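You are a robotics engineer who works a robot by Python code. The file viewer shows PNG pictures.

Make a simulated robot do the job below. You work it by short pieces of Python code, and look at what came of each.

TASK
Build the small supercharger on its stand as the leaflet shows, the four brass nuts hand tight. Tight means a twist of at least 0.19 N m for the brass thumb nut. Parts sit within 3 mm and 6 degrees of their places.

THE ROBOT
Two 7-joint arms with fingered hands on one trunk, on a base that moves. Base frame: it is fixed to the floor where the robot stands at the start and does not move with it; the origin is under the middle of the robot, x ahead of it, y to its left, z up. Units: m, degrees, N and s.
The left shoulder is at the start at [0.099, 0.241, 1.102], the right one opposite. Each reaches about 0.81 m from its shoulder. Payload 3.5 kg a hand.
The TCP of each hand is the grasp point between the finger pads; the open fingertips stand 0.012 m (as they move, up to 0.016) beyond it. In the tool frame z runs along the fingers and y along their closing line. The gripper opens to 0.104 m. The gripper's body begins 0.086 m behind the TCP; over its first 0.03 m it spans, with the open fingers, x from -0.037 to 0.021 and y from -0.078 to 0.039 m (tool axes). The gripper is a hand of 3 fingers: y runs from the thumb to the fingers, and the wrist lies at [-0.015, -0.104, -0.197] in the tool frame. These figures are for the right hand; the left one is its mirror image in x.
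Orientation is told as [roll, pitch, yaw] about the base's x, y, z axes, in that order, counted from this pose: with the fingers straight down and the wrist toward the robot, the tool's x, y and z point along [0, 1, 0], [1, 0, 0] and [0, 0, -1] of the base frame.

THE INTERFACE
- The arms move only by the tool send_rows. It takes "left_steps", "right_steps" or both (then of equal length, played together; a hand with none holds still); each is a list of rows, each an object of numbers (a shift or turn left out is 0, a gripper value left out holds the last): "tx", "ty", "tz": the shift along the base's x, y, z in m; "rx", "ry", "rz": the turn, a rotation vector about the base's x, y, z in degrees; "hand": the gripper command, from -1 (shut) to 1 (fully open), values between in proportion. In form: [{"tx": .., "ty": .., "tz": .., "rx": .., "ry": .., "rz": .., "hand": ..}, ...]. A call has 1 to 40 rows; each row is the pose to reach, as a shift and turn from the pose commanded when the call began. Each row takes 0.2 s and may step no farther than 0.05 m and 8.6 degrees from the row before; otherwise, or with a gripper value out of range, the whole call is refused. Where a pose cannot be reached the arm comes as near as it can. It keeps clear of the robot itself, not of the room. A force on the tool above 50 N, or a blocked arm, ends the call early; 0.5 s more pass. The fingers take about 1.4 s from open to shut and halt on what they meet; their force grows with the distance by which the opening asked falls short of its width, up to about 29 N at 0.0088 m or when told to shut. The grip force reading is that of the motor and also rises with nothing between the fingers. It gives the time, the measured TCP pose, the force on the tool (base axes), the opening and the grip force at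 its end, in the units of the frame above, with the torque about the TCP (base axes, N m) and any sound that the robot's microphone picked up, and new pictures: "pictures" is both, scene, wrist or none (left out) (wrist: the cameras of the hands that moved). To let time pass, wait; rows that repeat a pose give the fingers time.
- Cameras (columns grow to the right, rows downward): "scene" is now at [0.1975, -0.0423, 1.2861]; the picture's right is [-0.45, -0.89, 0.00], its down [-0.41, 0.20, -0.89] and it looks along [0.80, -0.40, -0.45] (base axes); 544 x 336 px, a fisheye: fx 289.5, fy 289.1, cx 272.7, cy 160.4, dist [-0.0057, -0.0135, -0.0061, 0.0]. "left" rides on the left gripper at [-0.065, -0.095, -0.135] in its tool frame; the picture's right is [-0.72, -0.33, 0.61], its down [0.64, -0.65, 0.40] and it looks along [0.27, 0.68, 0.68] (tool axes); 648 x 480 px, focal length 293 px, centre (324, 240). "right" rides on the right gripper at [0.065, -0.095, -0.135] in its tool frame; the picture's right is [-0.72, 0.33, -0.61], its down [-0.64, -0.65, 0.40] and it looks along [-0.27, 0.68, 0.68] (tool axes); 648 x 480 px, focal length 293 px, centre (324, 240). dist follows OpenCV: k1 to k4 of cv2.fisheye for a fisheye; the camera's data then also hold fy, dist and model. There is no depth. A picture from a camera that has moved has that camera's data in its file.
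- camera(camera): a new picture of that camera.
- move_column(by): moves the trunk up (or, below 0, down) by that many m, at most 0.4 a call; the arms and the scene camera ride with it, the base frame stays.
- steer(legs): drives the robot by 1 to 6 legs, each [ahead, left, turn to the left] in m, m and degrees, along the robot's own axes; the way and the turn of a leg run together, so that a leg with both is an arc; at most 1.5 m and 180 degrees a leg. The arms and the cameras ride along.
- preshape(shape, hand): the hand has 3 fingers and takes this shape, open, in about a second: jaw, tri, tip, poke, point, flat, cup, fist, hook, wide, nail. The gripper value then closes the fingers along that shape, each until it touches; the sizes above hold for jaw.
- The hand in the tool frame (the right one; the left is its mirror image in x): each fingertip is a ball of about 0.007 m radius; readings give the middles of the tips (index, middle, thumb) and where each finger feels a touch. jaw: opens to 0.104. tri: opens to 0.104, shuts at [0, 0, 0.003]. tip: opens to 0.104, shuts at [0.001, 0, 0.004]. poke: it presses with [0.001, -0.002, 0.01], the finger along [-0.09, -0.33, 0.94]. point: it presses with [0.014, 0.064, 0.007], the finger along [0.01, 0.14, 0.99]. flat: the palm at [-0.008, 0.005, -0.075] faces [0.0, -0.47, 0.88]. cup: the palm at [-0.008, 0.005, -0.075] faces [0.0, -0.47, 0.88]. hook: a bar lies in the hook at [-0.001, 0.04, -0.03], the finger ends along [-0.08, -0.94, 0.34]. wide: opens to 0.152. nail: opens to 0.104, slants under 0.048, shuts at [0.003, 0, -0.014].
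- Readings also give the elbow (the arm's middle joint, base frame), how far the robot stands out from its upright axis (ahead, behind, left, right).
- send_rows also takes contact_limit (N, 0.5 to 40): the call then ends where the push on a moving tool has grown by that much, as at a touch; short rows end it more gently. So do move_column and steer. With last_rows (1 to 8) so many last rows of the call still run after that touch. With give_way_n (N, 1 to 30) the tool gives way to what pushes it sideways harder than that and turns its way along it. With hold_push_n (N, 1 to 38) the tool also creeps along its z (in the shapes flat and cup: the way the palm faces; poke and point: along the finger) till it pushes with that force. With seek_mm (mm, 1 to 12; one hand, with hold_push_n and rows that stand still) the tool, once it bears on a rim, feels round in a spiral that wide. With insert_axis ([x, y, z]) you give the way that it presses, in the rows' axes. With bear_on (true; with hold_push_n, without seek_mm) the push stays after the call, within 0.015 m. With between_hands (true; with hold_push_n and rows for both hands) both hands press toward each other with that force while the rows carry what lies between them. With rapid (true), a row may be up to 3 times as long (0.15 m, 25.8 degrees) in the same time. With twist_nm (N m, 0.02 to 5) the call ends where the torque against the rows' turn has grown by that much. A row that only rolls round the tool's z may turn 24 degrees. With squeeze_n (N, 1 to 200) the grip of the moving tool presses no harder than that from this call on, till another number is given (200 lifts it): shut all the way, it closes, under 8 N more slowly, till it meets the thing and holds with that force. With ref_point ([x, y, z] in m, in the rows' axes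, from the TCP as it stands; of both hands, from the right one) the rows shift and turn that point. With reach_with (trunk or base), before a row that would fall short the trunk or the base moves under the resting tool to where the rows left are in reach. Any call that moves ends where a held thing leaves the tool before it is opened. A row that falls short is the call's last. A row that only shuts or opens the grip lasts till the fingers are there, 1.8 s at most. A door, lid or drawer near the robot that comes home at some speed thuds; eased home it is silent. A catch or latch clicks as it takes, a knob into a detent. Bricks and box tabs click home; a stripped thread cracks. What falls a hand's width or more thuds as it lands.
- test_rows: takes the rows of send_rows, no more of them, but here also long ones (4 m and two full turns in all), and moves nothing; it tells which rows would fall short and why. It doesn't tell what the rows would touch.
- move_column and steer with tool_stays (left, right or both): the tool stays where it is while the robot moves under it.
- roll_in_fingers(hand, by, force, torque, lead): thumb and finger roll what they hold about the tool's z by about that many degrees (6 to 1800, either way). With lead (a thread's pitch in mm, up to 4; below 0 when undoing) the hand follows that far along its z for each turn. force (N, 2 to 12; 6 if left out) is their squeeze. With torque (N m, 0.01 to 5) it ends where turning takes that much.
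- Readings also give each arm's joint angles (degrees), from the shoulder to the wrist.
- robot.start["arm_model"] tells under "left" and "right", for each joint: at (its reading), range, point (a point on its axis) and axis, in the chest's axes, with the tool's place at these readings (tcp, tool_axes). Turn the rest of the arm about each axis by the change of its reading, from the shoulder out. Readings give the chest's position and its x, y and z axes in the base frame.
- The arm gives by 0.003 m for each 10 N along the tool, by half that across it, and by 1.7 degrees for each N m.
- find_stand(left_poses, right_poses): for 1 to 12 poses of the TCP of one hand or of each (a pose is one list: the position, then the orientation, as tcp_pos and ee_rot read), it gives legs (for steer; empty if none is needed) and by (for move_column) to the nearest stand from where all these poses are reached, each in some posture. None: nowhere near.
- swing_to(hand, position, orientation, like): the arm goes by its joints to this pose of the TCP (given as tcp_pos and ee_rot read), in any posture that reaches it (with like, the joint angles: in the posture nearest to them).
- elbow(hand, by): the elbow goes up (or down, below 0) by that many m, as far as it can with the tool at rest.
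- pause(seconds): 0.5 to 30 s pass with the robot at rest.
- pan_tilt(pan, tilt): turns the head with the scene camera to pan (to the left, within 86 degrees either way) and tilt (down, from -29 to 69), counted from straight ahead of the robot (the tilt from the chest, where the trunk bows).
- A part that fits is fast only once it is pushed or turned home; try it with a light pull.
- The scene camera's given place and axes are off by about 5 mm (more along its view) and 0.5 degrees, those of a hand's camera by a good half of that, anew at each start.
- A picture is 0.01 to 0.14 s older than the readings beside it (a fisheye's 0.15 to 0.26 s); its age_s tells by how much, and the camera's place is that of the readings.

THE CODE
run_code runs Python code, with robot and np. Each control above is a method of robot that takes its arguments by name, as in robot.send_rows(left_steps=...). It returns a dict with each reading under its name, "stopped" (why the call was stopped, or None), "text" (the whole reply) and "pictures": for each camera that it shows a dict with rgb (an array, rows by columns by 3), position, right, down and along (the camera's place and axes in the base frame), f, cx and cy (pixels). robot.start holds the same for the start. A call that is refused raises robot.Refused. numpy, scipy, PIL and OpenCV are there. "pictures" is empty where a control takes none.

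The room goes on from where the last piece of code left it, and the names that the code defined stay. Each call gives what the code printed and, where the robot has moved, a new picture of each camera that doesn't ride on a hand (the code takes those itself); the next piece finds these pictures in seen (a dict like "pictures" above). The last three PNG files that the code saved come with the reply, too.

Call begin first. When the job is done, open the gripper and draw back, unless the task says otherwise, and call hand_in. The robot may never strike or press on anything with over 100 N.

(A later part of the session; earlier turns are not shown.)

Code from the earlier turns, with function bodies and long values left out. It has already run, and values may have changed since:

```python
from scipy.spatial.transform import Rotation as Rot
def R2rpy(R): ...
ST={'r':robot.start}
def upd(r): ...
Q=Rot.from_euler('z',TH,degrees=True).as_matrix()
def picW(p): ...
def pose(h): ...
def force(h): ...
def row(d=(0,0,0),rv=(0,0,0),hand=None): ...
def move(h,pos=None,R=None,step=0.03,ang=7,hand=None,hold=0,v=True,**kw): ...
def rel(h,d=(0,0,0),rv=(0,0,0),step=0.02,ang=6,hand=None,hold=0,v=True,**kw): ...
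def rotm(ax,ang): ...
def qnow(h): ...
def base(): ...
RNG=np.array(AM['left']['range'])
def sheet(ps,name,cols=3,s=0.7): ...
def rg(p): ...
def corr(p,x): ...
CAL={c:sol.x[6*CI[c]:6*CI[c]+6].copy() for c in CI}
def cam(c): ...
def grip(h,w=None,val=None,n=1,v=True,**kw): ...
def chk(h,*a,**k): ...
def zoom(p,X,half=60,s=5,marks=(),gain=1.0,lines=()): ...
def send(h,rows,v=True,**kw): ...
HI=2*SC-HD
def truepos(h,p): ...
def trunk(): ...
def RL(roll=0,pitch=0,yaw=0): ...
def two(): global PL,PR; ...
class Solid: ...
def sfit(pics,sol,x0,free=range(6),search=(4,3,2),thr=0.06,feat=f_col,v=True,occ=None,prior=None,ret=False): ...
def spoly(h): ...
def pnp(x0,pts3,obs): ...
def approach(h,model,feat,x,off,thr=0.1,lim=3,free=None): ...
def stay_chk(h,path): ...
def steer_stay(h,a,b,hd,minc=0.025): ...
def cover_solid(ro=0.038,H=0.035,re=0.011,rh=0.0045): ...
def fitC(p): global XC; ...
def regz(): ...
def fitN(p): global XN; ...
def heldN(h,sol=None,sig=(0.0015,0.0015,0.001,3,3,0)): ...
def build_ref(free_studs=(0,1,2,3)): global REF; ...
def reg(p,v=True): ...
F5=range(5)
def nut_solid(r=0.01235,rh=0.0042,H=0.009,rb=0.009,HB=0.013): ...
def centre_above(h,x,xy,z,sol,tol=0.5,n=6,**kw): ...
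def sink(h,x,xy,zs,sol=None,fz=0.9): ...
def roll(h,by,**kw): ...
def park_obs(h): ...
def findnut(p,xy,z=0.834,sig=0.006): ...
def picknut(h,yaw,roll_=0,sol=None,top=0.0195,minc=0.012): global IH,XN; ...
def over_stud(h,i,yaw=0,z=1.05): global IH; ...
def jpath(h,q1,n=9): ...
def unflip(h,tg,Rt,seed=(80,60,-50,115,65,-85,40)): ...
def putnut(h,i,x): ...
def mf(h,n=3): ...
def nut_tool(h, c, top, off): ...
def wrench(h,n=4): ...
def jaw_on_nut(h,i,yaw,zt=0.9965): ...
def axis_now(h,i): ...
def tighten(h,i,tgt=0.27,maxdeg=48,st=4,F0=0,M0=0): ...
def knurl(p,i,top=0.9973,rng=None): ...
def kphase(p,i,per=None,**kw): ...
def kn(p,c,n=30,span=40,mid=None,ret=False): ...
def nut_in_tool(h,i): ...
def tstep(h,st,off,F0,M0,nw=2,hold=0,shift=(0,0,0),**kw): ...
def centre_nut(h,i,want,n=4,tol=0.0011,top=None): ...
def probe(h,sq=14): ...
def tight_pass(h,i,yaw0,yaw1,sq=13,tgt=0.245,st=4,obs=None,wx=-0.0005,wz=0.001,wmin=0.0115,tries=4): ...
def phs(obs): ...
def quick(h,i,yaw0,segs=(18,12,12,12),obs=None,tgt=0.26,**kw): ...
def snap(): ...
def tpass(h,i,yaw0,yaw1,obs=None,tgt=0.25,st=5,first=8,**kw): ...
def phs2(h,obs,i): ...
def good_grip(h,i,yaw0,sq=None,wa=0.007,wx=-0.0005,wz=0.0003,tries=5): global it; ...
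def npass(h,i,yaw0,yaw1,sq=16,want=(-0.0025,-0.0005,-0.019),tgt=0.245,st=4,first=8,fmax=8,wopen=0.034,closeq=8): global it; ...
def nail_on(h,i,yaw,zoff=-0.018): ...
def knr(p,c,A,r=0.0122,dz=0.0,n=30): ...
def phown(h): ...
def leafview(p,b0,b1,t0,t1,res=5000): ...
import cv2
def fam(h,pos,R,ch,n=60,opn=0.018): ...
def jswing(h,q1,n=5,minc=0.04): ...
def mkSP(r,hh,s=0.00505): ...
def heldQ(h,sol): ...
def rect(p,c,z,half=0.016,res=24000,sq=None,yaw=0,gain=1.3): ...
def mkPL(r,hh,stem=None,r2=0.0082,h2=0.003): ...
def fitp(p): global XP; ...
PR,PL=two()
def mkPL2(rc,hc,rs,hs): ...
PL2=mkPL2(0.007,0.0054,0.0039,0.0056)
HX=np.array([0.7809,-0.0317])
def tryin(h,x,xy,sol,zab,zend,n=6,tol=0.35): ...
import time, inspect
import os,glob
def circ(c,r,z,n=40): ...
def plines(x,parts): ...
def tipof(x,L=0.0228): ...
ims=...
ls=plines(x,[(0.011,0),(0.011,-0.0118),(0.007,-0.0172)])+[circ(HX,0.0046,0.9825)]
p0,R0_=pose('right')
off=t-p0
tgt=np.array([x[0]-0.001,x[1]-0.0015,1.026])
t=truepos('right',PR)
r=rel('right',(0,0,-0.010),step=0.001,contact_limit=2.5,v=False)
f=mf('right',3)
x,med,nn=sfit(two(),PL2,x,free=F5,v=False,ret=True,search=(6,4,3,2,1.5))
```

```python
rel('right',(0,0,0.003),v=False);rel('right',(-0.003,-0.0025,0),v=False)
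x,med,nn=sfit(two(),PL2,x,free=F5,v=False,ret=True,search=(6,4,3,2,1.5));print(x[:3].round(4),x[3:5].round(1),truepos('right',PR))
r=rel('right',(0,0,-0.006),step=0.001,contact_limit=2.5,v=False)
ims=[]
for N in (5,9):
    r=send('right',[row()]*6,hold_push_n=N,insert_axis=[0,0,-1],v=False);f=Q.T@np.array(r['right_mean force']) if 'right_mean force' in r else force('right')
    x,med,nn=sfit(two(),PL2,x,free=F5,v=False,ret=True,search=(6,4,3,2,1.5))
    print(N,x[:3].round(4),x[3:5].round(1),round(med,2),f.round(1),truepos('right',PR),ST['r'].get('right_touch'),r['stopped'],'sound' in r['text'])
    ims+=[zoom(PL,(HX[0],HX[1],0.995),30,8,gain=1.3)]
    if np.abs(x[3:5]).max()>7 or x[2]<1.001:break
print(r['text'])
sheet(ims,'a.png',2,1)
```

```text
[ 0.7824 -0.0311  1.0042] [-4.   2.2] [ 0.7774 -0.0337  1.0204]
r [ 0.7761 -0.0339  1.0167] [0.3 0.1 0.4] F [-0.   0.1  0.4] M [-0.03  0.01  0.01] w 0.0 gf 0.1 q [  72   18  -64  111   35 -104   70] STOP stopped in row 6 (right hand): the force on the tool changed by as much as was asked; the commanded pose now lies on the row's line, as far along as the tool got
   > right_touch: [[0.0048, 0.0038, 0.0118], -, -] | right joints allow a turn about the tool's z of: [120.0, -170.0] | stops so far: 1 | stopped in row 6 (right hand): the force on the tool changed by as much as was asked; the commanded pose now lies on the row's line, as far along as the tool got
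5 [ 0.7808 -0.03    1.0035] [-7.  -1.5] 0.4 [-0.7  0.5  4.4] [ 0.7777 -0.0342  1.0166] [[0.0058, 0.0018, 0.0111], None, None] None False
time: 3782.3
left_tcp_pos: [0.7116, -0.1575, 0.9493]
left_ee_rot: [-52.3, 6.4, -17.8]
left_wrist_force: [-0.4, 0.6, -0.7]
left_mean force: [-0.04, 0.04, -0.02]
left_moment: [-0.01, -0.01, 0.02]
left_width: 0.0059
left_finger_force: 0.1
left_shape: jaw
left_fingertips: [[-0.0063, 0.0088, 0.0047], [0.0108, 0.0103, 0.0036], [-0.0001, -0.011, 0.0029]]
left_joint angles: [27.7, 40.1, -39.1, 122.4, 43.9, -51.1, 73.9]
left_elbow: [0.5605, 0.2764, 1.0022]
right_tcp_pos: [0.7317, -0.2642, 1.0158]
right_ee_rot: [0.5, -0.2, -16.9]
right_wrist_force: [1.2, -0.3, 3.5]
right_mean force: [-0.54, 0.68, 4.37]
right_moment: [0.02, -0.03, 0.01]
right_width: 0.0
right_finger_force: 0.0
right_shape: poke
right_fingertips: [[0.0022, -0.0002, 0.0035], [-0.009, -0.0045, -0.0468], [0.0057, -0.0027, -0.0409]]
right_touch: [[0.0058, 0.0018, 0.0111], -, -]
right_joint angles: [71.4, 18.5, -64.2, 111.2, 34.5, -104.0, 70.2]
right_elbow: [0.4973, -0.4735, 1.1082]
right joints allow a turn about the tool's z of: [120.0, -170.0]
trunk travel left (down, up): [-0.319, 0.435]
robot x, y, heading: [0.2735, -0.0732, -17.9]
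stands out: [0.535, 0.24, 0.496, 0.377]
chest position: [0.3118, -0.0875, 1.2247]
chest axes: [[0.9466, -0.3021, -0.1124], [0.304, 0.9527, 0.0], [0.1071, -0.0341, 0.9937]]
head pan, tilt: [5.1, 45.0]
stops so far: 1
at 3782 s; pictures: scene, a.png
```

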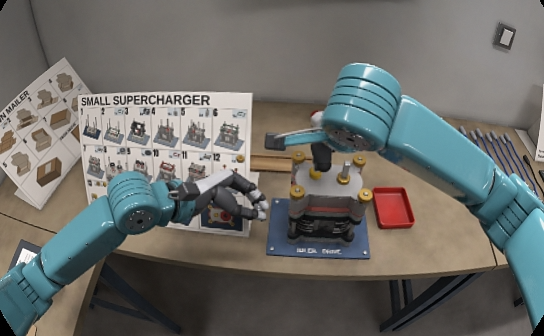

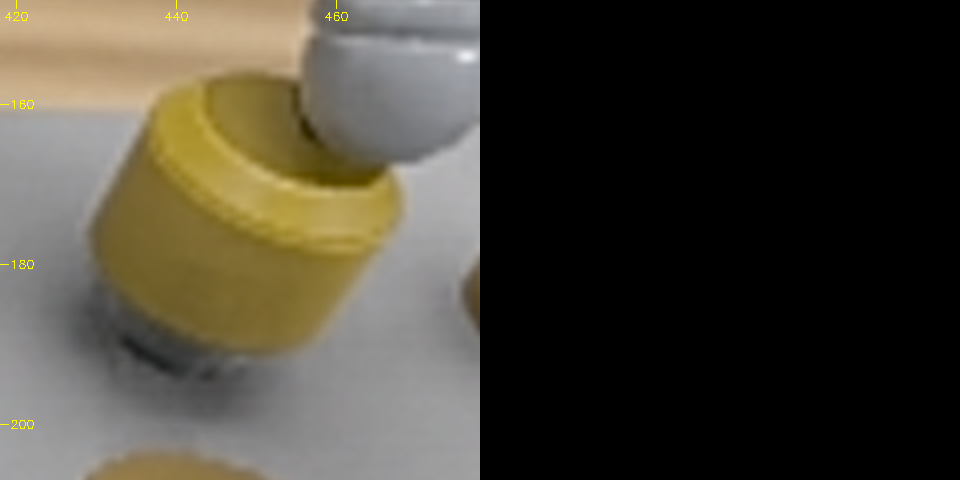

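```python
rel('right',(0,0,0.004),step=0.002,v=False);rel('right',(0,0,0.03),step=0.015,v=False)
x,med,nn=sfit(two(),PL2,x,free=F5,v=False,ret=True,search=(6,4,3,2,1.5));print(x[:3].round(4),x[3:5].round(1),med)
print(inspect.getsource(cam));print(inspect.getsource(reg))
import json
js=sorted(glob.glob('/workdir/runs/start0/pics/*.json'),key=lambda f:int(os.path.basename(f).split('_')[0]))
print(len(js),js[-1],open(js[-1]).read()[:800])
names=['PR2','pr','pl','ps','PR0','PL0','p1','p2','p3','pf','p0','p']
sheet([globals()[n] for n in names],'b.png',4,0.5)
```

```text
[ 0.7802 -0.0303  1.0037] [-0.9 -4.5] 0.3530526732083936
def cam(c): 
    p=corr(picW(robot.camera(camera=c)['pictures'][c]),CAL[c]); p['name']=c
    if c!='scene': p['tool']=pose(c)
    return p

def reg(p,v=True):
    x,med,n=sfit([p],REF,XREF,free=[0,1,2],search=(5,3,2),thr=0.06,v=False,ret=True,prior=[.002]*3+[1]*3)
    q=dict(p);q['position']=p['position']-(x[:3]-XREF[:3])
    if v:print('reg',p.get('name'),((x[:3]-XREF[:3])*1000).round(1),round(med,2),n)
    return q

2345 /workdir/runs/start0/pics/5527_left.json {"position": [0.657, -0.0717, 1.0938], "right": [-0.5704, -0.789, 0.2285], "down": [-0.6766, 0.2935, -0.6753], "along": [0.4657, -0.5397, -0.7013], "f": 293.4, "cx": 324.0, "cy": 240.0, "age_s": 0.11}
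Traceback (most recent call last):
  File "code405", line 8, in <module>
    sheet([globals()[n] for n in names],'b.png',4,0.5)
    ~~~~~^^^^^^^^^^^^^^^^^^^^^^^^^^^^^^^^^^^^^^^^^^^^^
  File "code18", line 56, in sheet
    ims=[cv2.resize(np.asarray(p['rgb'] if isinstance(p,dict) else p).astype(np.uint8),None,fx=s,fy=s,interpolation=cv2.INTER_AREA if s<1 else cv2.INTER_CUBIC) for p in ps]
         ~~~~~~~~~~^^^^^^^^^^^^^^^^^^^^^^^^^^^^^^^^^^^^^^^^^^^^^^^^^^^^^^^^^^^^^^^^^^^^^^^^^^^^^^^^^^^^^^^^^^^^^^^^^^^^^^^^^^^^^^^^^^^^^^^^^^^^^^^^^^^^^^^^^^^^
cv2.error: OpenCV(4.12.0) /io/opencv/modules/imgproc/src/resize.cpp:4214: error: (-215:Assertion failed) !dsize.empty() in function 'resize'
at 3784 s; pictures: scene
```

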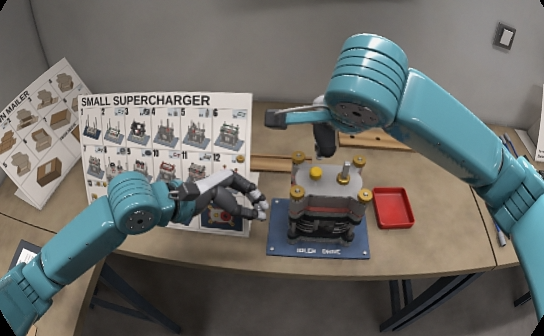

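```python
from PIL import Image
def loadp(f):
    d=json.load(open(f));c=os.path.basename(f).split('_')[1][:-5]
    d={k:(np.array(v) if isinstance(v,list) else v) for k,v in d.items()};d['rgb']=np.array(Image.open(f[:-5]+'.png').convert('RGB'))
    p=corr(picW(d),CAL[c]);p['name']=c;p['id']=int(os.path.basename(f).split('_')[0]);return p
cand=[]
T=np.array([0.7813,-0.0338,0.975])
for f in js:
    if 'scene' in f:continue
    d=json.load(open(f));pos=Q.T@np.array(d['position']);al=Q.T@np.array(d['along']);v=T-pos
    if np.linalg.norm(v)<0.27 and v@al/np.linalg.norm(v)>0.75:cand.append(f)
print(len(cand))
sel=cand[::max(1,len(cand)//70)]
ims=[]
for f in sel:
    p=loadp(f);im=np.ascontiguousarray(zoom(p,T,50,2));cv2.putText(im,str(p['id'])+p['name'][0],(5,190),0,0.6,(0,255,0),2);ims.append(im)
sheet(ims,'b.png',10,0.9)
```

```text
1347
at 3784 s; pictures: b.png
```

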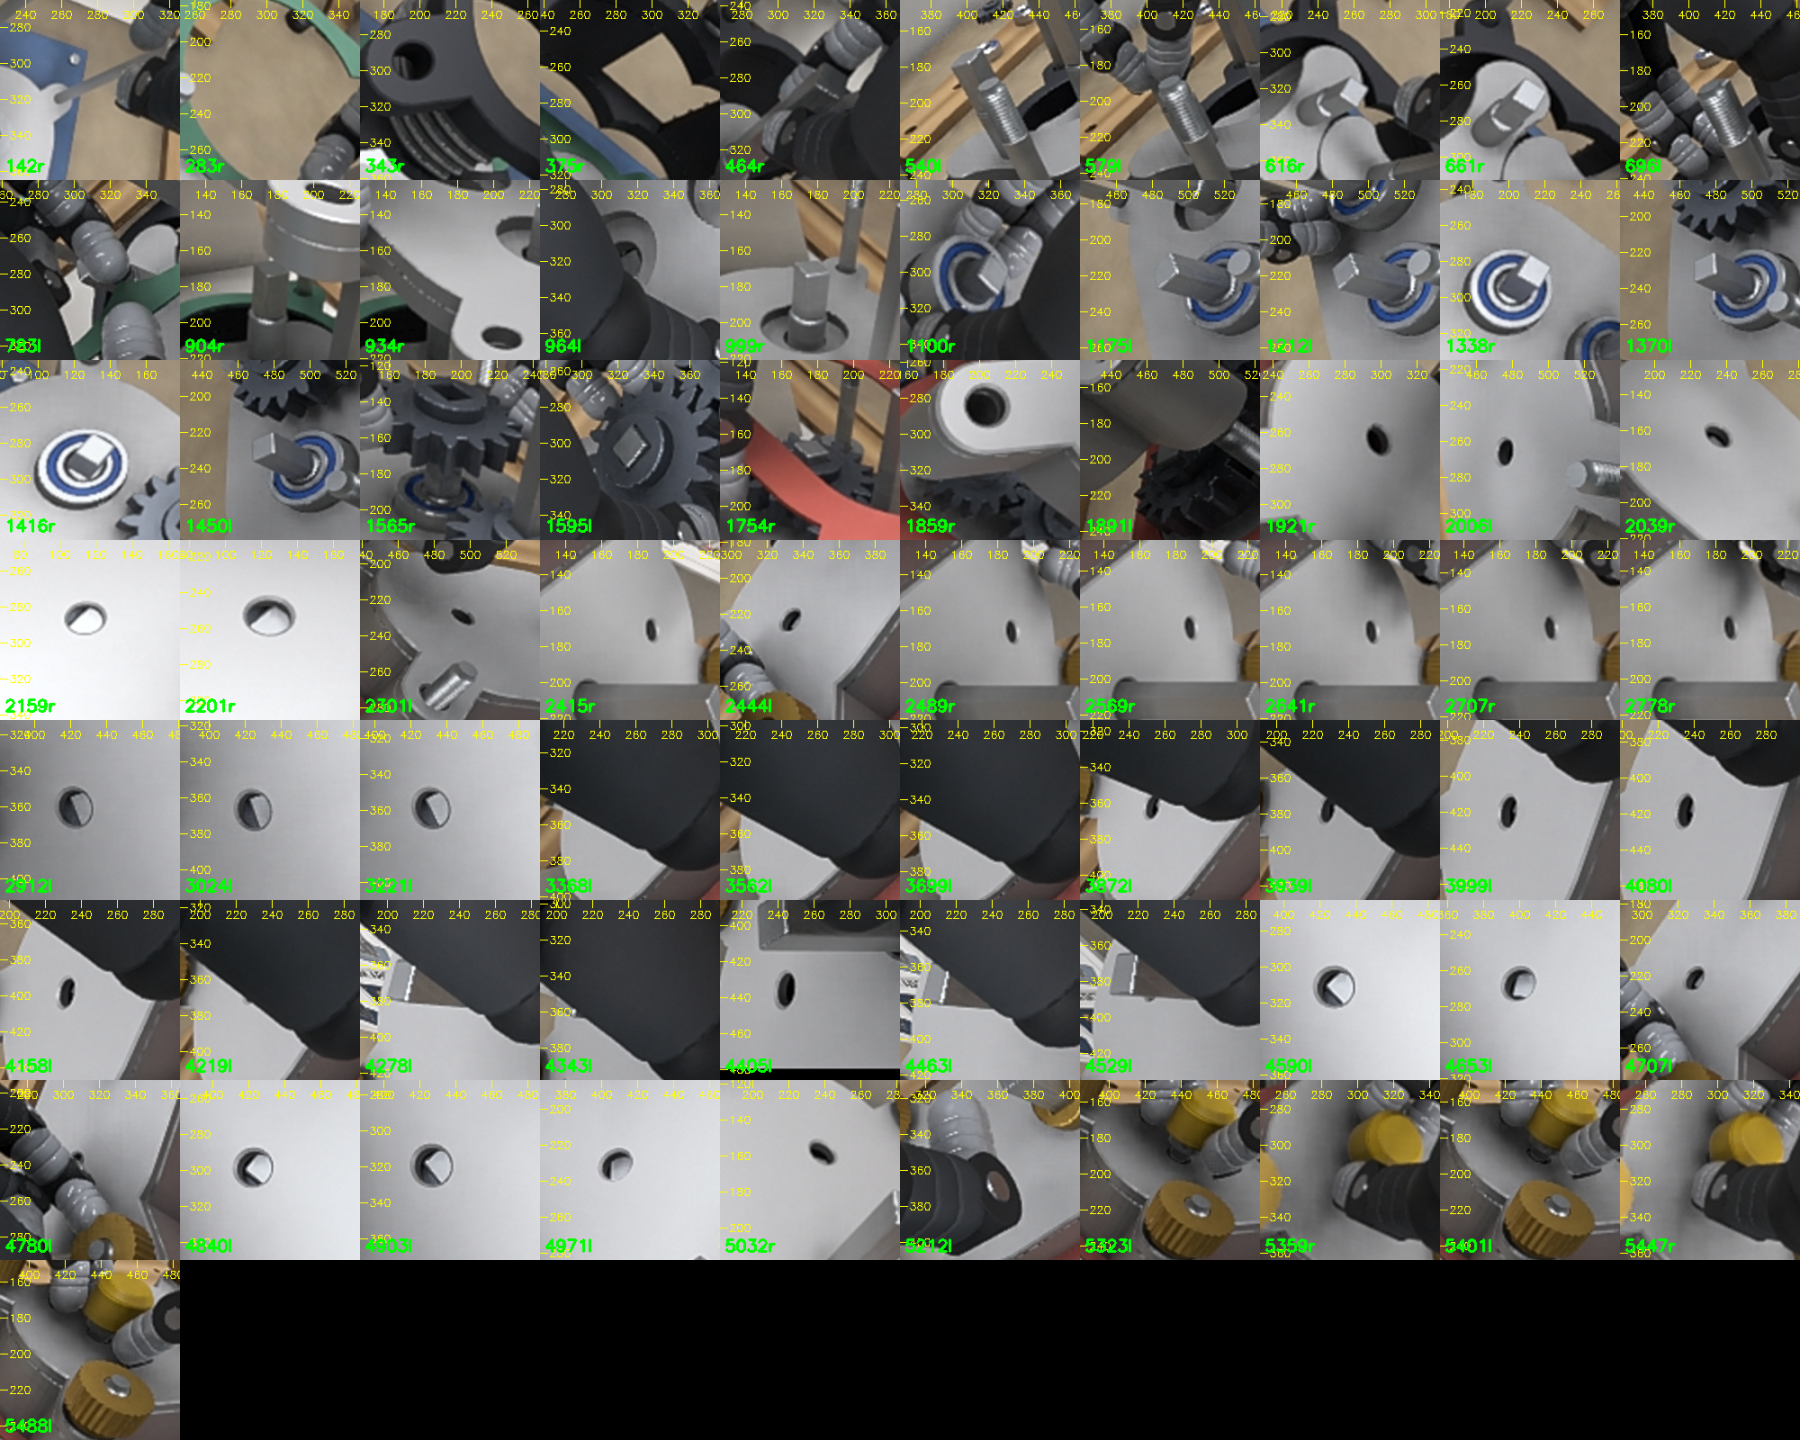

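```python
byid={int(os.path.basename(f).split('_')[0]):f for f in js if 'scene' not in f}
def sqr(c,h,z,yaw=0):
    P_=spoly(h)@rotm([0,0,1],np.radians(yaw))[:2,:2].T;P_=np.r_[P_,P_[:1]];return np.c_[P_+c[:2],np.full(len(P_),z)]
ims=[]
for i in (999,1416,1450,1338,1754,2201):
    p=loadp(byid[i]);print(i,p['position'])
    ims.append(zoom(p,T,28,9,lines=[sqr(HI,0.0045,0.9765)]))
sheet(ims,'b.png',3,1)
```

```text
999 [ 0.6662 -0.1973  1.1008]
1416 [ 0.7036 -0.0544  1.2114]
1450 [0.6555 0.0709 1.1315]
1338 [ 0.6911 -0.0101  1.1623]
1754 [ 0.6597 -0.1984  1.1092]
2201 [ 0.7246 -0.0584  1.12  ]
at 3784 s; pictures: b.png
```

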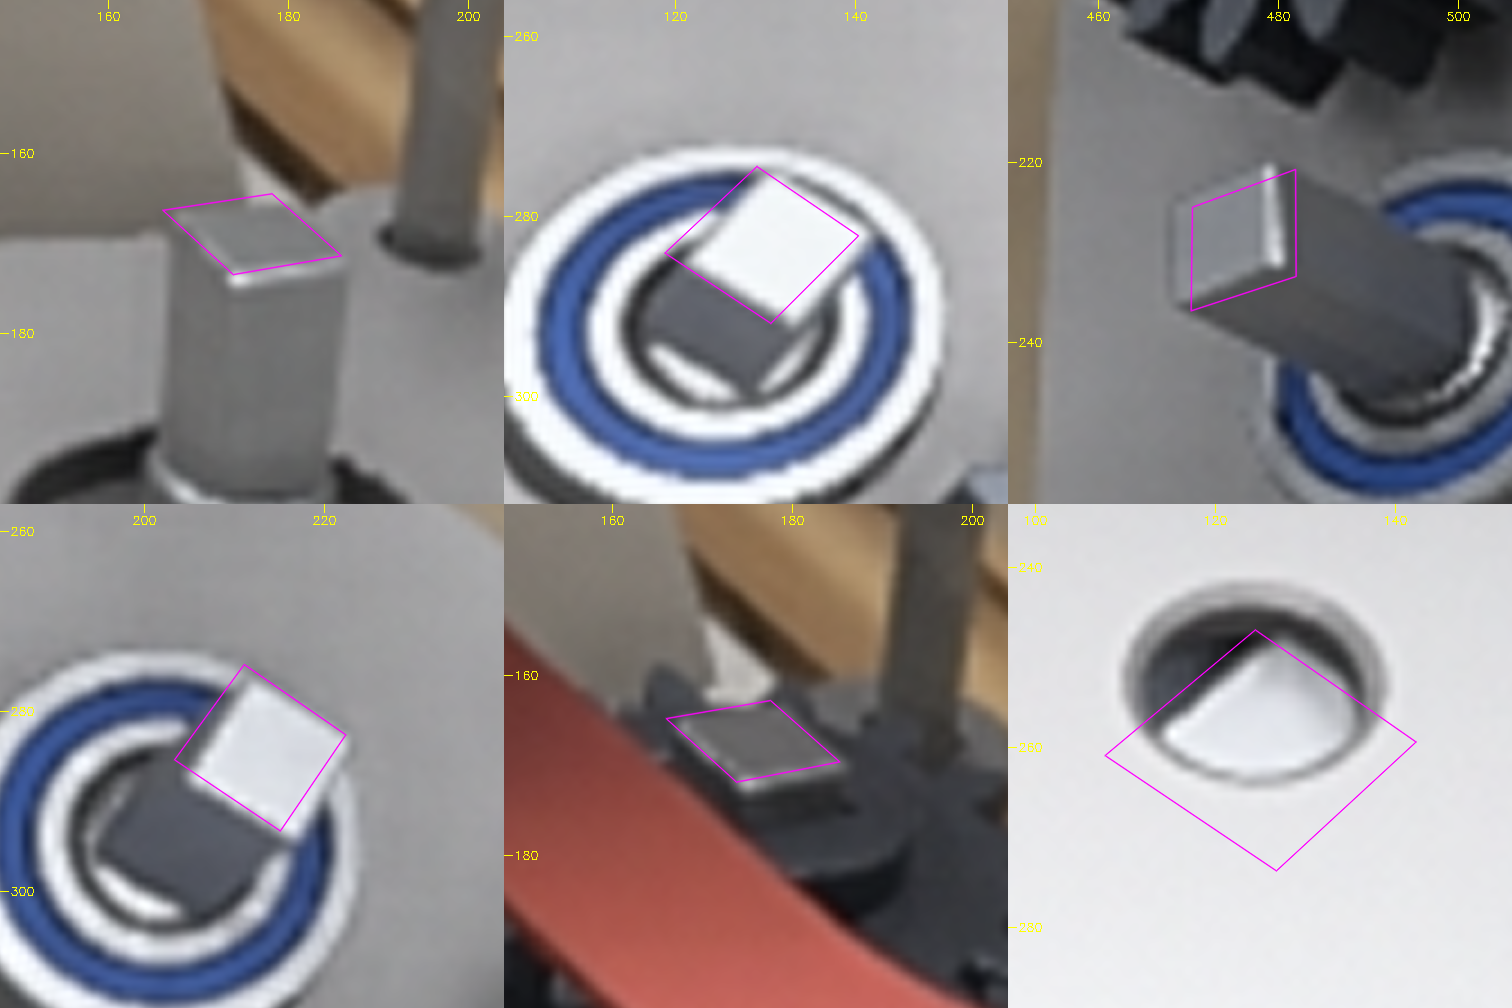

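```python
r=upd(robot.preshape(shape='jaw',hand='right'));grip('right',0.034,n=2,v=False)
def go_true(h,tgt,R,tol=0.0005,n=3):
    for i in range(n):
        two();t=truepos(h,PR if h=='right' else PL);d=np.array(tgt)-t
        if np.abs(d).max()<tol:break
        if i==0: move(h,pose(h)[0]+d,R,step=0.01,v=False)
        else: rel(h,d*0.7,v=False)
    two();t=truepos(h,PR if h=='right' else PL);print('true',t,((t-tgt)*1000).round(1));return t
c=(x[:2]+HX[:2])/2
go_true('right',np.r_[c+[0.0012,0.001],1.022],RL(0,0,0))
go_true('right',np.r_[c+[0.0012,0.001],1.003],RL(0,0,0))
x,med,nn=sfit(two(),PL2,x,free=F5,v=False,ret=True,search=(6,4,3,2,1.5));print(x[:3].round(4),x[3:5].round(1),med,ST['r'].get('right_touch'))
sheet([zoom(PL,(HX[0],HX[1],1.0),40,7,gain=1.3),zoom(PR,(HX[0],HX[1],1.0),40,7,gain=1.3)],'a.png',2,1)
```

```text
true [ 0.7819 -0.0304  1.0218] [ 0.1 -0.4 -0.2]
true [ 0.7821 -0.0304  1.003 ] [ 0.3 -0.4 -0. ]
[ 0.7807 -0.0306  1.0033] [-1.5 -4.5] 0.34730611479835516 None
at 3790 s; pictures: scene, a.png
```

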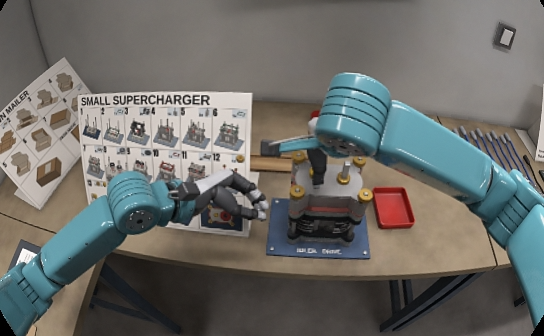

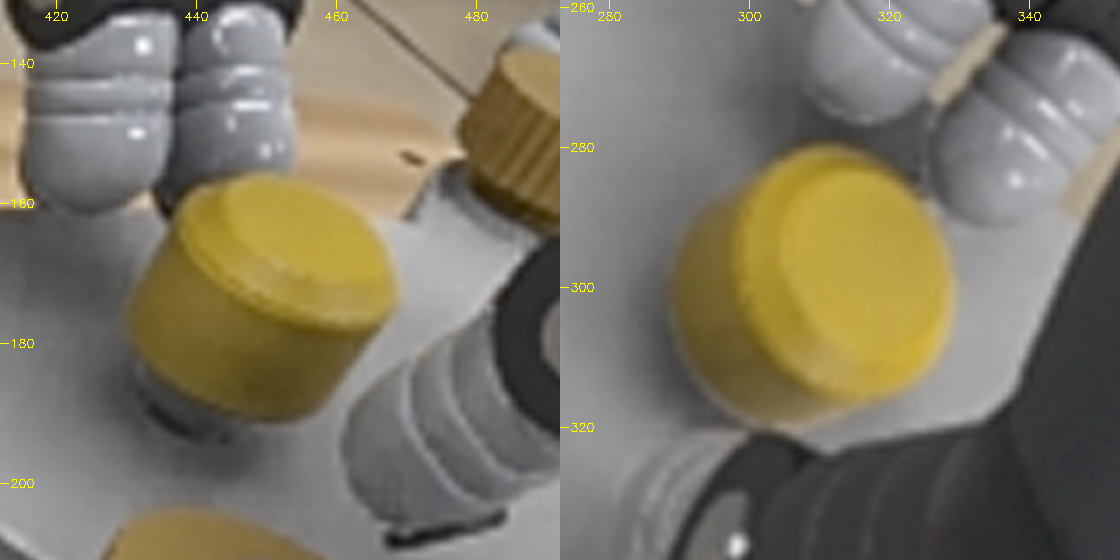

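```python
grip('right',val=-1,n=2,squeeze_n=7);f=mf('right',3)
def rep(tag=''):
    global x
    x,med,nn=sfit(two(),PL2,x,free=F5,v=False,ret=True,search=(6,4,3,2,1.5))
    print(tag,((x[:2]-HX[:2])*1000).round(1),x[2].round(4),x[3:5].round(1),round(med,2),'tcp',truepos('right',PR),ST['r']['right_width'],force('right').round(1))
    return zoom(PL,(HX[0],HX[1],0.993),30,7,gain=1.4)
print(f);ims=[rep('shut')]
for k in range(2):
    t=truepos('right',PR);rp=np.r_[x[:2]-t[:2],0]
    rows=[row((0,0,0),(0,0,a)) for a in (0,0,5,10,15,10,5,0,-5,-10,-15,-10,-5,0)]
    r=send('right',rows,hold_push_n=5,ref_point=rp,v=False);print(r['stopped'],'sound' in r['text'],ST['r'].get('right_touch'))
    ims.append(rep('twist'))
    if x[2]<1.0005 or np.abs(x[3:5]).max()>7:break
sheet(ims,'a.png',3,1)
```

```text
w 0.0163 gf 4.8 tips [[0.0059, 0.0151, 0.0043], [-0.0106, 0.0134, 0.0043], [0.0006, -0.0169, 0.0026]] {'right_touch': [[0.0047, 0.01, 0.0045], [-0.0085, 0.0087, 0.0058], [-0.001, -0.0108, 0.0017]]}
[ 1.0612 -0.078   0.37  ]
shut [-0.3  1.1] 1.0035 [-6.9 -1.8] 0.38 tcp [ 0.7821 -0.0299  1.0037] 0.0161 [1.  0.6 0. ]
None False [[0.003, 0.0098, 0.0036], [-0.0085, 0.0076, 0.005], [0.0, -0.0106, 0.0011]]
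twist [-0.1  0.7] 1.0022 [-5.8 -0.3] 0.38 tcp [ 0.7817 -0.0301  1.0025] 0.0152 [ 0.7 -0.1  3.9]
None False [[0.003, 0.0107, 0.004], [-0.0085, 0.0082, 0.0049], [-0.0005, -0.0116, 0.0018]]
twist [0.8 0.5] 0.9999 [-6.5  1.1] 0.35 tcp [ 0.782  -0.0301  0.9985] 0.0152 [-0.4  0.2  1.5]
at 3799 s; pictures: scene, a.png
```

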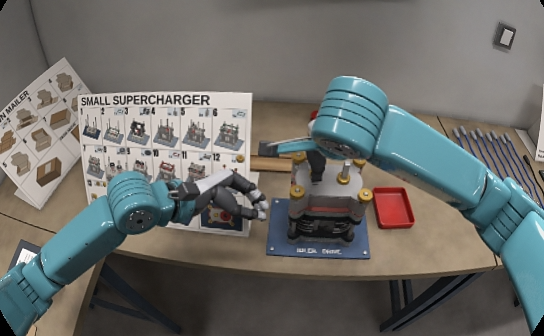

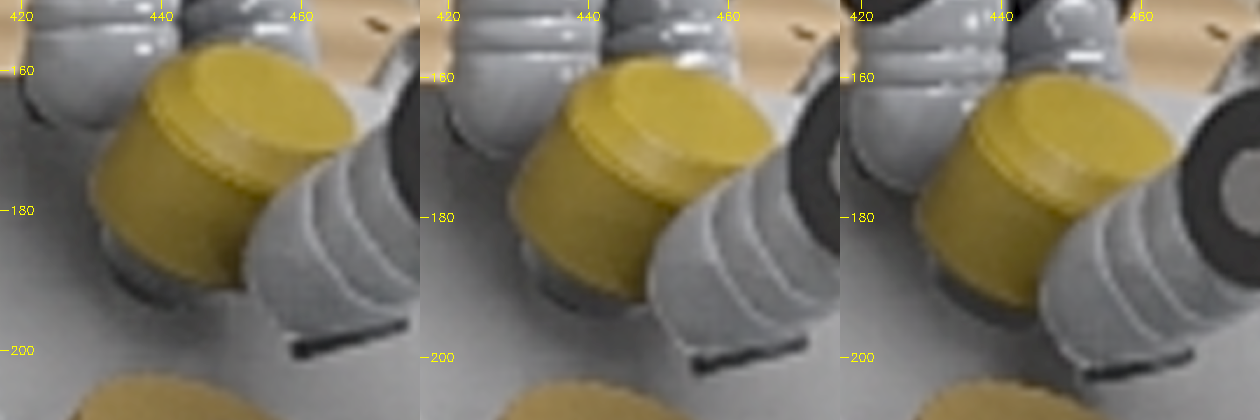

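```python
rel('right',(0,-0.0014,0),v=False);ims=[rep('shift')]
t=truepos('right',PR);rp=np.r_[x[:2]-t[:2],0]
rows=[row((0,0,0),(0,0,a)) for a in (0,4,8,4,0,-4,-8,-4,0)]
r=send('right',rows,hold_push_n=4,ref_point=rp,v=False);ims.append(rep('twist'))
grip('right',0.024,n=2,v=False);grip('right',0.036,n=2,v=False);ims.append(rep('open'))
rel('right',(0,0,0.008),step=0.004,v=False);rel('right',(0,0,0.04),step=0.015,v=False);ims.append(rep('clear'))
ims.append(zoom(PR,(HX[0],HX[1],0.993),30,7,gain=1.2))
sheet(ims,'a.png',3,1)
```

```text
shift [0.5 1.1] 1.0002 [-7.2  2.2] 0.36 tcp [ 0.7825 -0.0303  0.9978] 0.0143 [2.1 2.3 1.6]
twist [ 0.6 -0.4] 1.0002 [-5.8  3.9] 0.37 tcp [ 0.7806 -0.0316  0.9978] 0.0115 [0.5 0.3 4.1]
open [ 0.2 -0.8] 0.9999 [ 0.5 -4. ] 0.31 tcp [ 0.7817 -0.0316  0.9967] 0.0327 [-0.7 -0.2  0.3]
clear [-0.4 -0.7] 1.0003 [ 1.9 -4.9] 0.3 tcp [ 0.7814 -0.0317  1.0405] 0.0327 [ 0.2 -0.8 -0.2]
at 3807 s; pictures: scene, a.png
```

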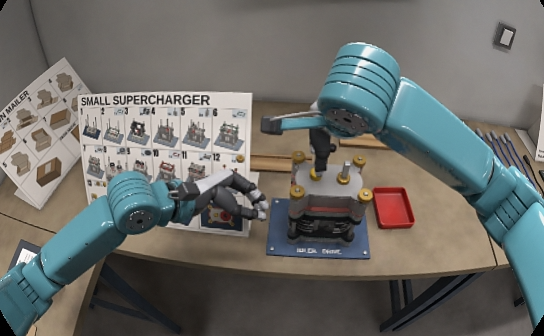

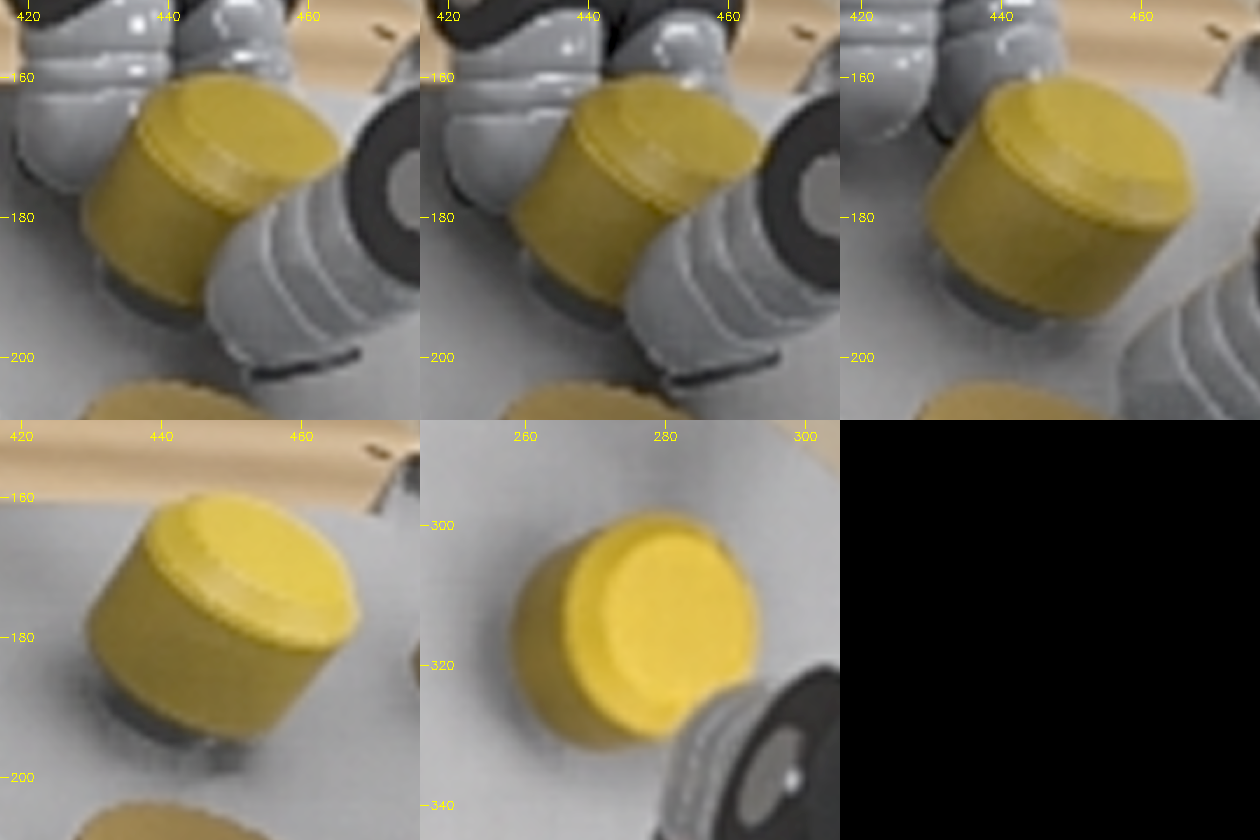

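```python
def rectc(p,c,z,rs,half=0.008,res=24000,gain=1.0):
    im=rect(p,c,z,half=half,res=res,gain=gain);n=im.shape[0]
    for r_ in rs: cv2.circle(im,(n//2*16,n//2*16),int(r_*res*16),(255,0,255),1,cv2.LINE_AA,4)
    return im
ims=[]
for i in (2159,2201,4590,4653,4840,4903,4971,2912):
    p=reg(loadp(byid[i]));ims.append(rectc(p,(0.7812,-0.0320),0.9825,[0.0047]))
sheet(ims,'a.png',4,1)
rel('right',(0.02,-0.0,0.03),v=False);two()
sheet([rectc(PR,(0.7812,-0.0320),1.0022,[0.008,0.011],half=0.016,res=16000),rectc(PL,(0.7812,-0.0320),1.0022,[0.008,0.011],half=0.016,res=16000)],'b.png',2,1)
```

```text
reg right [-0.8  0.4  0.7] 0.35 [326]
reg right [-1.  -0.9  1. ] 0.47 [287]
reg left [ 0.3 -0.4 -0.7] 0.51 [265]
reg left [ 0.  -1.2 -0.9] 0.61 [365]
reg left [ 0.5  0.1 -0.7] 0.55 [281]
reg left [ 0.7 -0.4 -0.7] 0.53 [232]
reg left [ 0.6 -0.4  0.2] 0.53 [397]
reg left [ 0.3 -0.5 -0.9] 0.43 [205]
at 3808 s; pictures: scene, a.png, b.png
```

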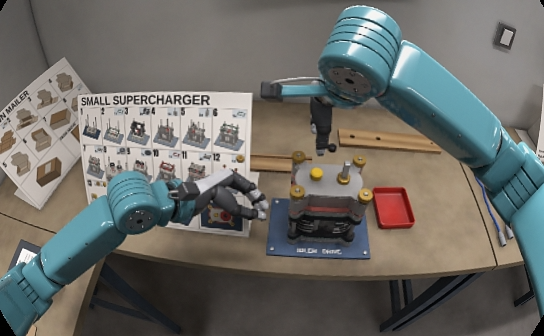

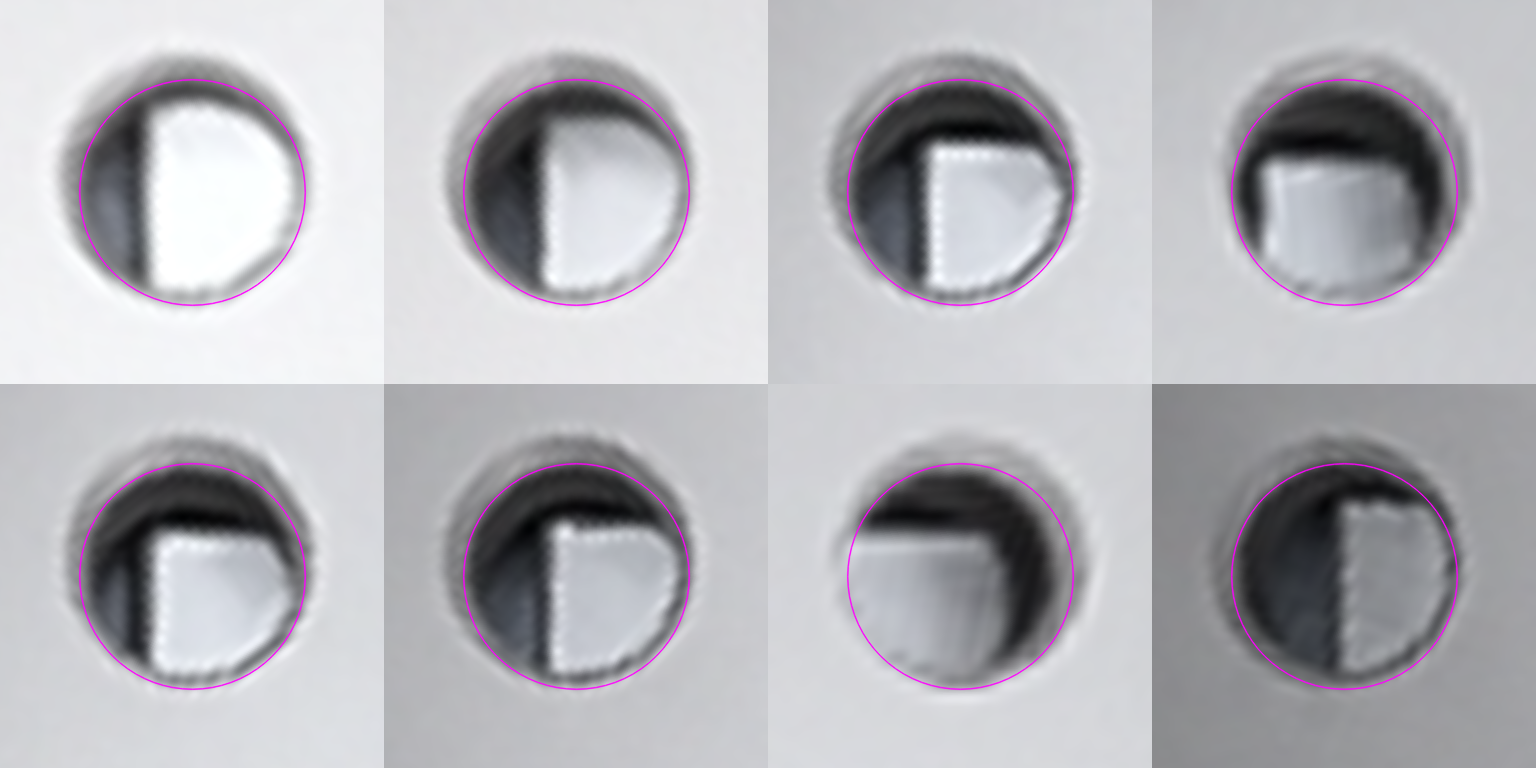

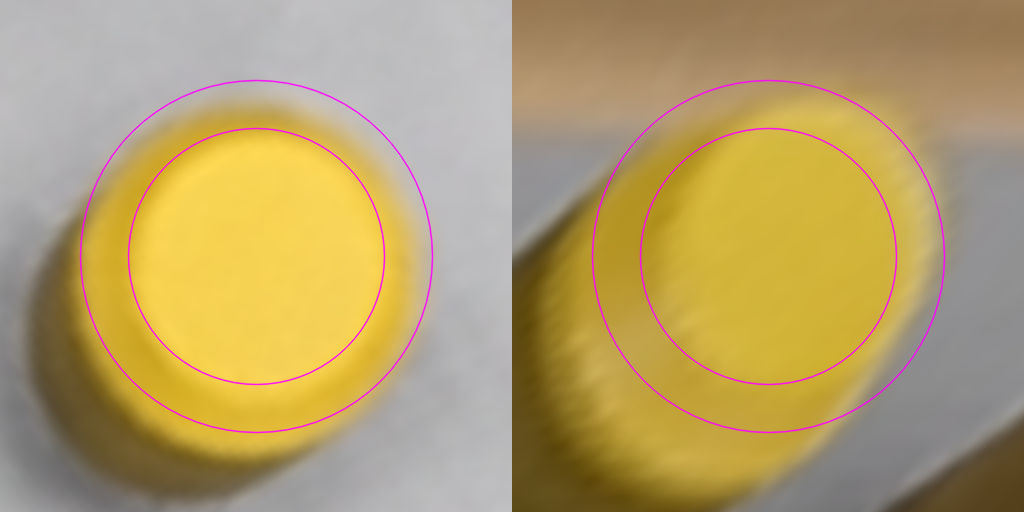

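```python
OBSP=pose('right');HX3=np.array([0.7817,-0.0317])
x,med,nn=sfit(two(),PL2,x,free=F5,v=False,ret=True,search=(6,4,3,2,1.5));print('before',x[:3].round(4),x[3:5].round(1),med)
r=upd(robot.preshape(shape='poke',hand='right'))
R0_=RL(0,0,0);fd=R0_@np.array([-0.09,-0.33,0.94]);fd/=np.linalg.norm(fd)
ax=np.cross(fd,[0,0,-1]);RP=Rot.from_rotvec(ax/np.linalg.norm(ax)*np.arcsin(np.linalg.norm(ax))).as_matrix()@R0_
print(R2rpy(RP))
ballc=np.array([0.002,0.0039,0.0039]);ptop=np.array([HX3[0]+0.002,HX3[1],1.003])
tg=ptop+[0,0,0.0075]-RP@ballc
print(chk('right',tg+[0,0,0.02],RP,opn=0.0)[:2],tg)
go_true('right',tg+[0,0,0.015],RP)
go_true('right',tg+[0,0,0.004],RP)
print(ST['r']['right_fingertips'],qnow('right'))
sheet([zoom(PL,(HX[0],HX[1],1.0),40,7,gain=1.3,marks=[ptop]),zoom(PR,(HX[0],HX[1],1.0),40,7,gain=1.3,marks=[ptop])],'a.png',2,1)
```

```text
before [ 0.7807 -0.0324  1.0002] [ 2.3 -4.8] 0.3088749741748647
[  5.4691 -19.2628  -0.9288]
((0.034, 'shaft', 'fing'), 0.0002) [ 0.7788 -0.034   1.0127]
true [ 0.7788 -0.0335  1.0277] [ 0.   0.4 -0. ]
true [ 0.7793 -0.0342  1.0169] [ 0.5 -0.2  0.2]
[[0.0015, 0.0014, 0.0034], [-0.0089, -0.0037, -0.0466], [0.0055, -0.0029, -0.0404]] [ 70.5  25.6 -75.9 124.   14.3 -96.5  83.2]
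at 3813 s; pictures: scene, a.png
```

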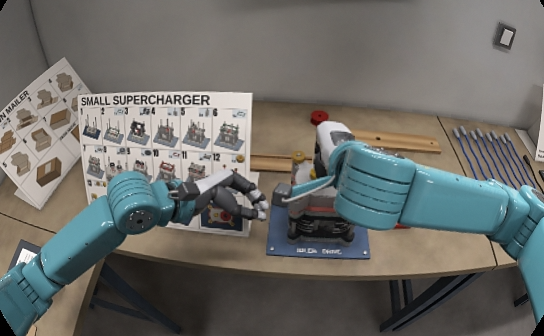

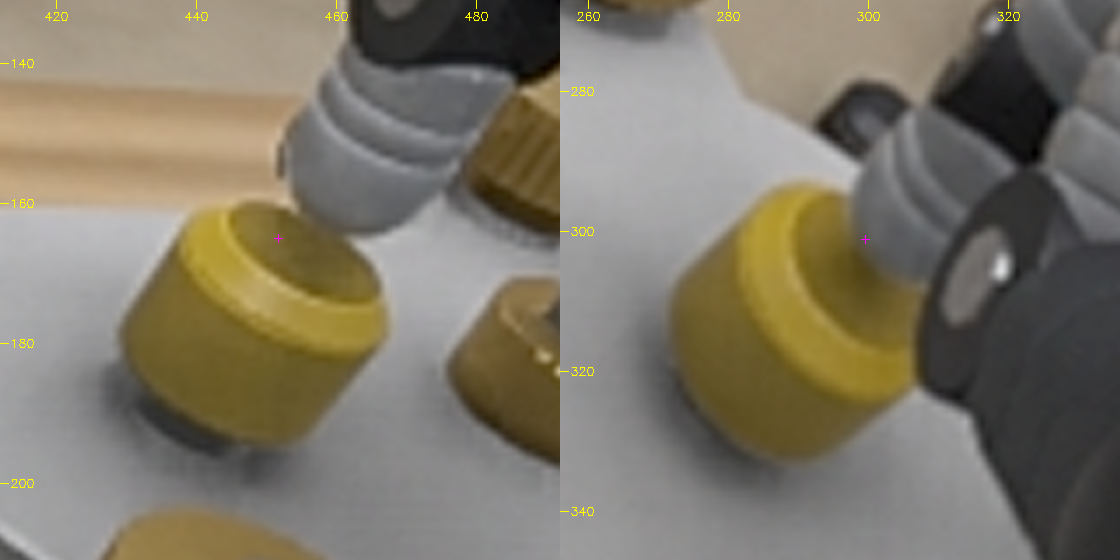

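```python
rel('right',(0.002,0.0005,0),v=False)
r=rel('right',(0,0,-0.007),step=0.001,contact_limit=2.5,v=False)
r=send('right',[row()]*10,hold_push_n=8,insert_axis=[0,0,-1],v=False);print(Q.T@np.array(r['right_mean force']),r.get('right_touch'),r['right_fingertips'][0],'sound' in r['text'])
ims=[rep('press')]
rel('right',(0,0,0.005),step=0.002,v=False);rel('right',(0,0,0.025),step=0.012,v=False);ims.append(rep('off'))
ims.append(zoom(PR,(HX[0],HX[1],0.993),30,7,gain=1.2))
move('right',OBSP[0],OBSP[1],step=0.015,v=False);rep('same view')
sheet(ims,'a.png',3,1)
sheet([rectc(PR,(0.7812,-0.0320),1.0022,[0.008,0.011],half=0.016,res=16000),rectc(PL,(0.7812,-0.0320),1.0022,[0.008,0.011],half=0.016,res=16000)],'b.png',2,1)
```

```text
r [ 0.7814 -0.0356  1.0115] [  5.6 -19.5  -0.8] F [0.4 0.2 0.6] M [ 0.   -0.01  0.02] w 0.0 gf 0.0 q [ 70  26 -76 123  14 -96  83] STOP stopped in row 7 (right hand): the force on the tool changed by as much as was asked; the commanded pose now lies on the row's line, as far along as the tool got
   > right_touch: [[0.0016, -0.0017, 0.0091], -, -] | right joints allow a turn about the tool's z of: [80.0, -250.0] | stops so far: 1 | stopped in row 7 (right hand): the force on the tool changed by as much as was asked; the commanded pose now lies on the row's line, as far along as the tool got
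[-0.4029 -0.8587  6.99  ] [[-0.0006, 0.0041, 0.0092], None, None] [0.002, 0.0011, 0.0032] False
press [ 2.7 -1.5] 0.9999 [ 4.7 -3. ] 0.38 tcp [ 0.7812 -0.0342  1.0106] 0.0 [ 0.9 -1.1  7.5]
off [ 1.9 -0.6] 0.9998 [ 0.7 -0.4] 0.33 tcp [ 0.7794 -0.034   1.0356] 0.0 [ 0.8 -0.5 -0.3]
same view [1.6 0. ] 1.0003 [0.1 1.5] 0.34 tcp [ 0.8034 -0.0313  1.0733] 0.0 [-0.6  0.5  0. ]
at 3821 s; pictures: scene, a.png, b.png
```

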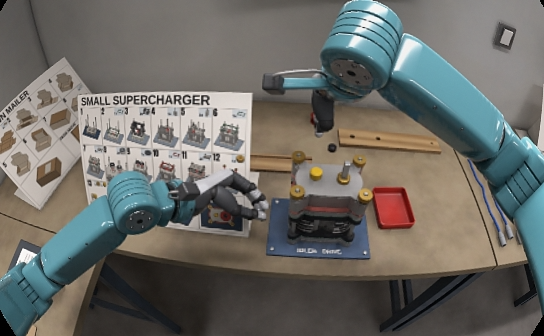

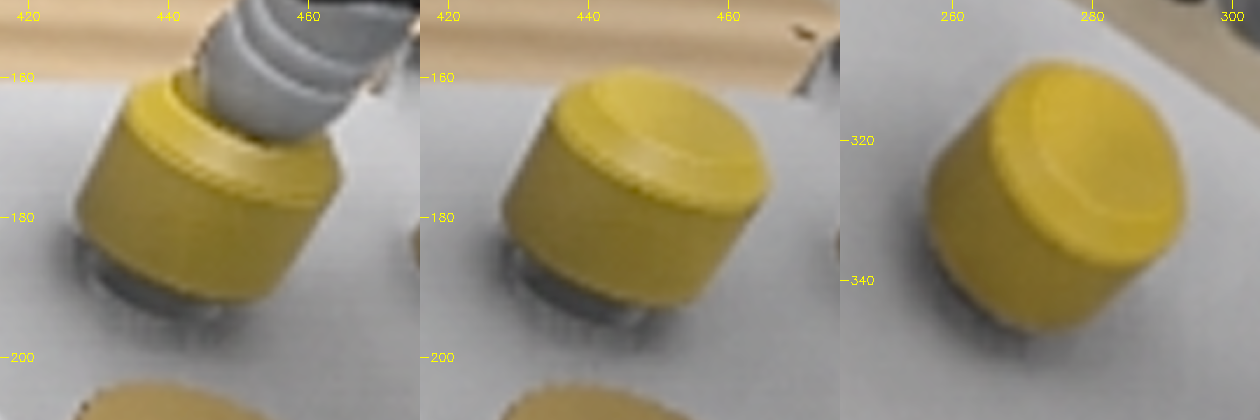

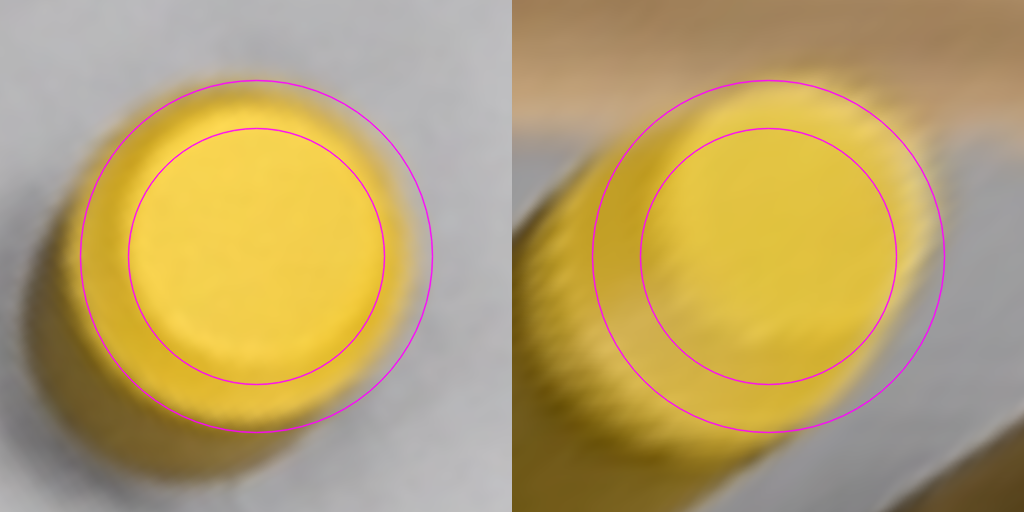

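```python
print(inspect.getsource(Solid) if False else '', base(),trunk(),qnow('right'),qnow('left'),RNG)
```

```text
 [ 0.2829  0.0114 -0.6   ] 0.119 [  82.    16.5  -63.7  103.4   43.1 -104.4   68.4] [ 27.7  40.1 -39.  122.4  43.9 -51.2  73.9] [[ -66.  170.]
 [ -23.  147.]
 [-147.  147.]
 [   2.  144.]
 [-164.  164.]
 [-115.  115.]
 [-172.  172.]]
at 3821 s; pictures: none, as the robot has not moved
```

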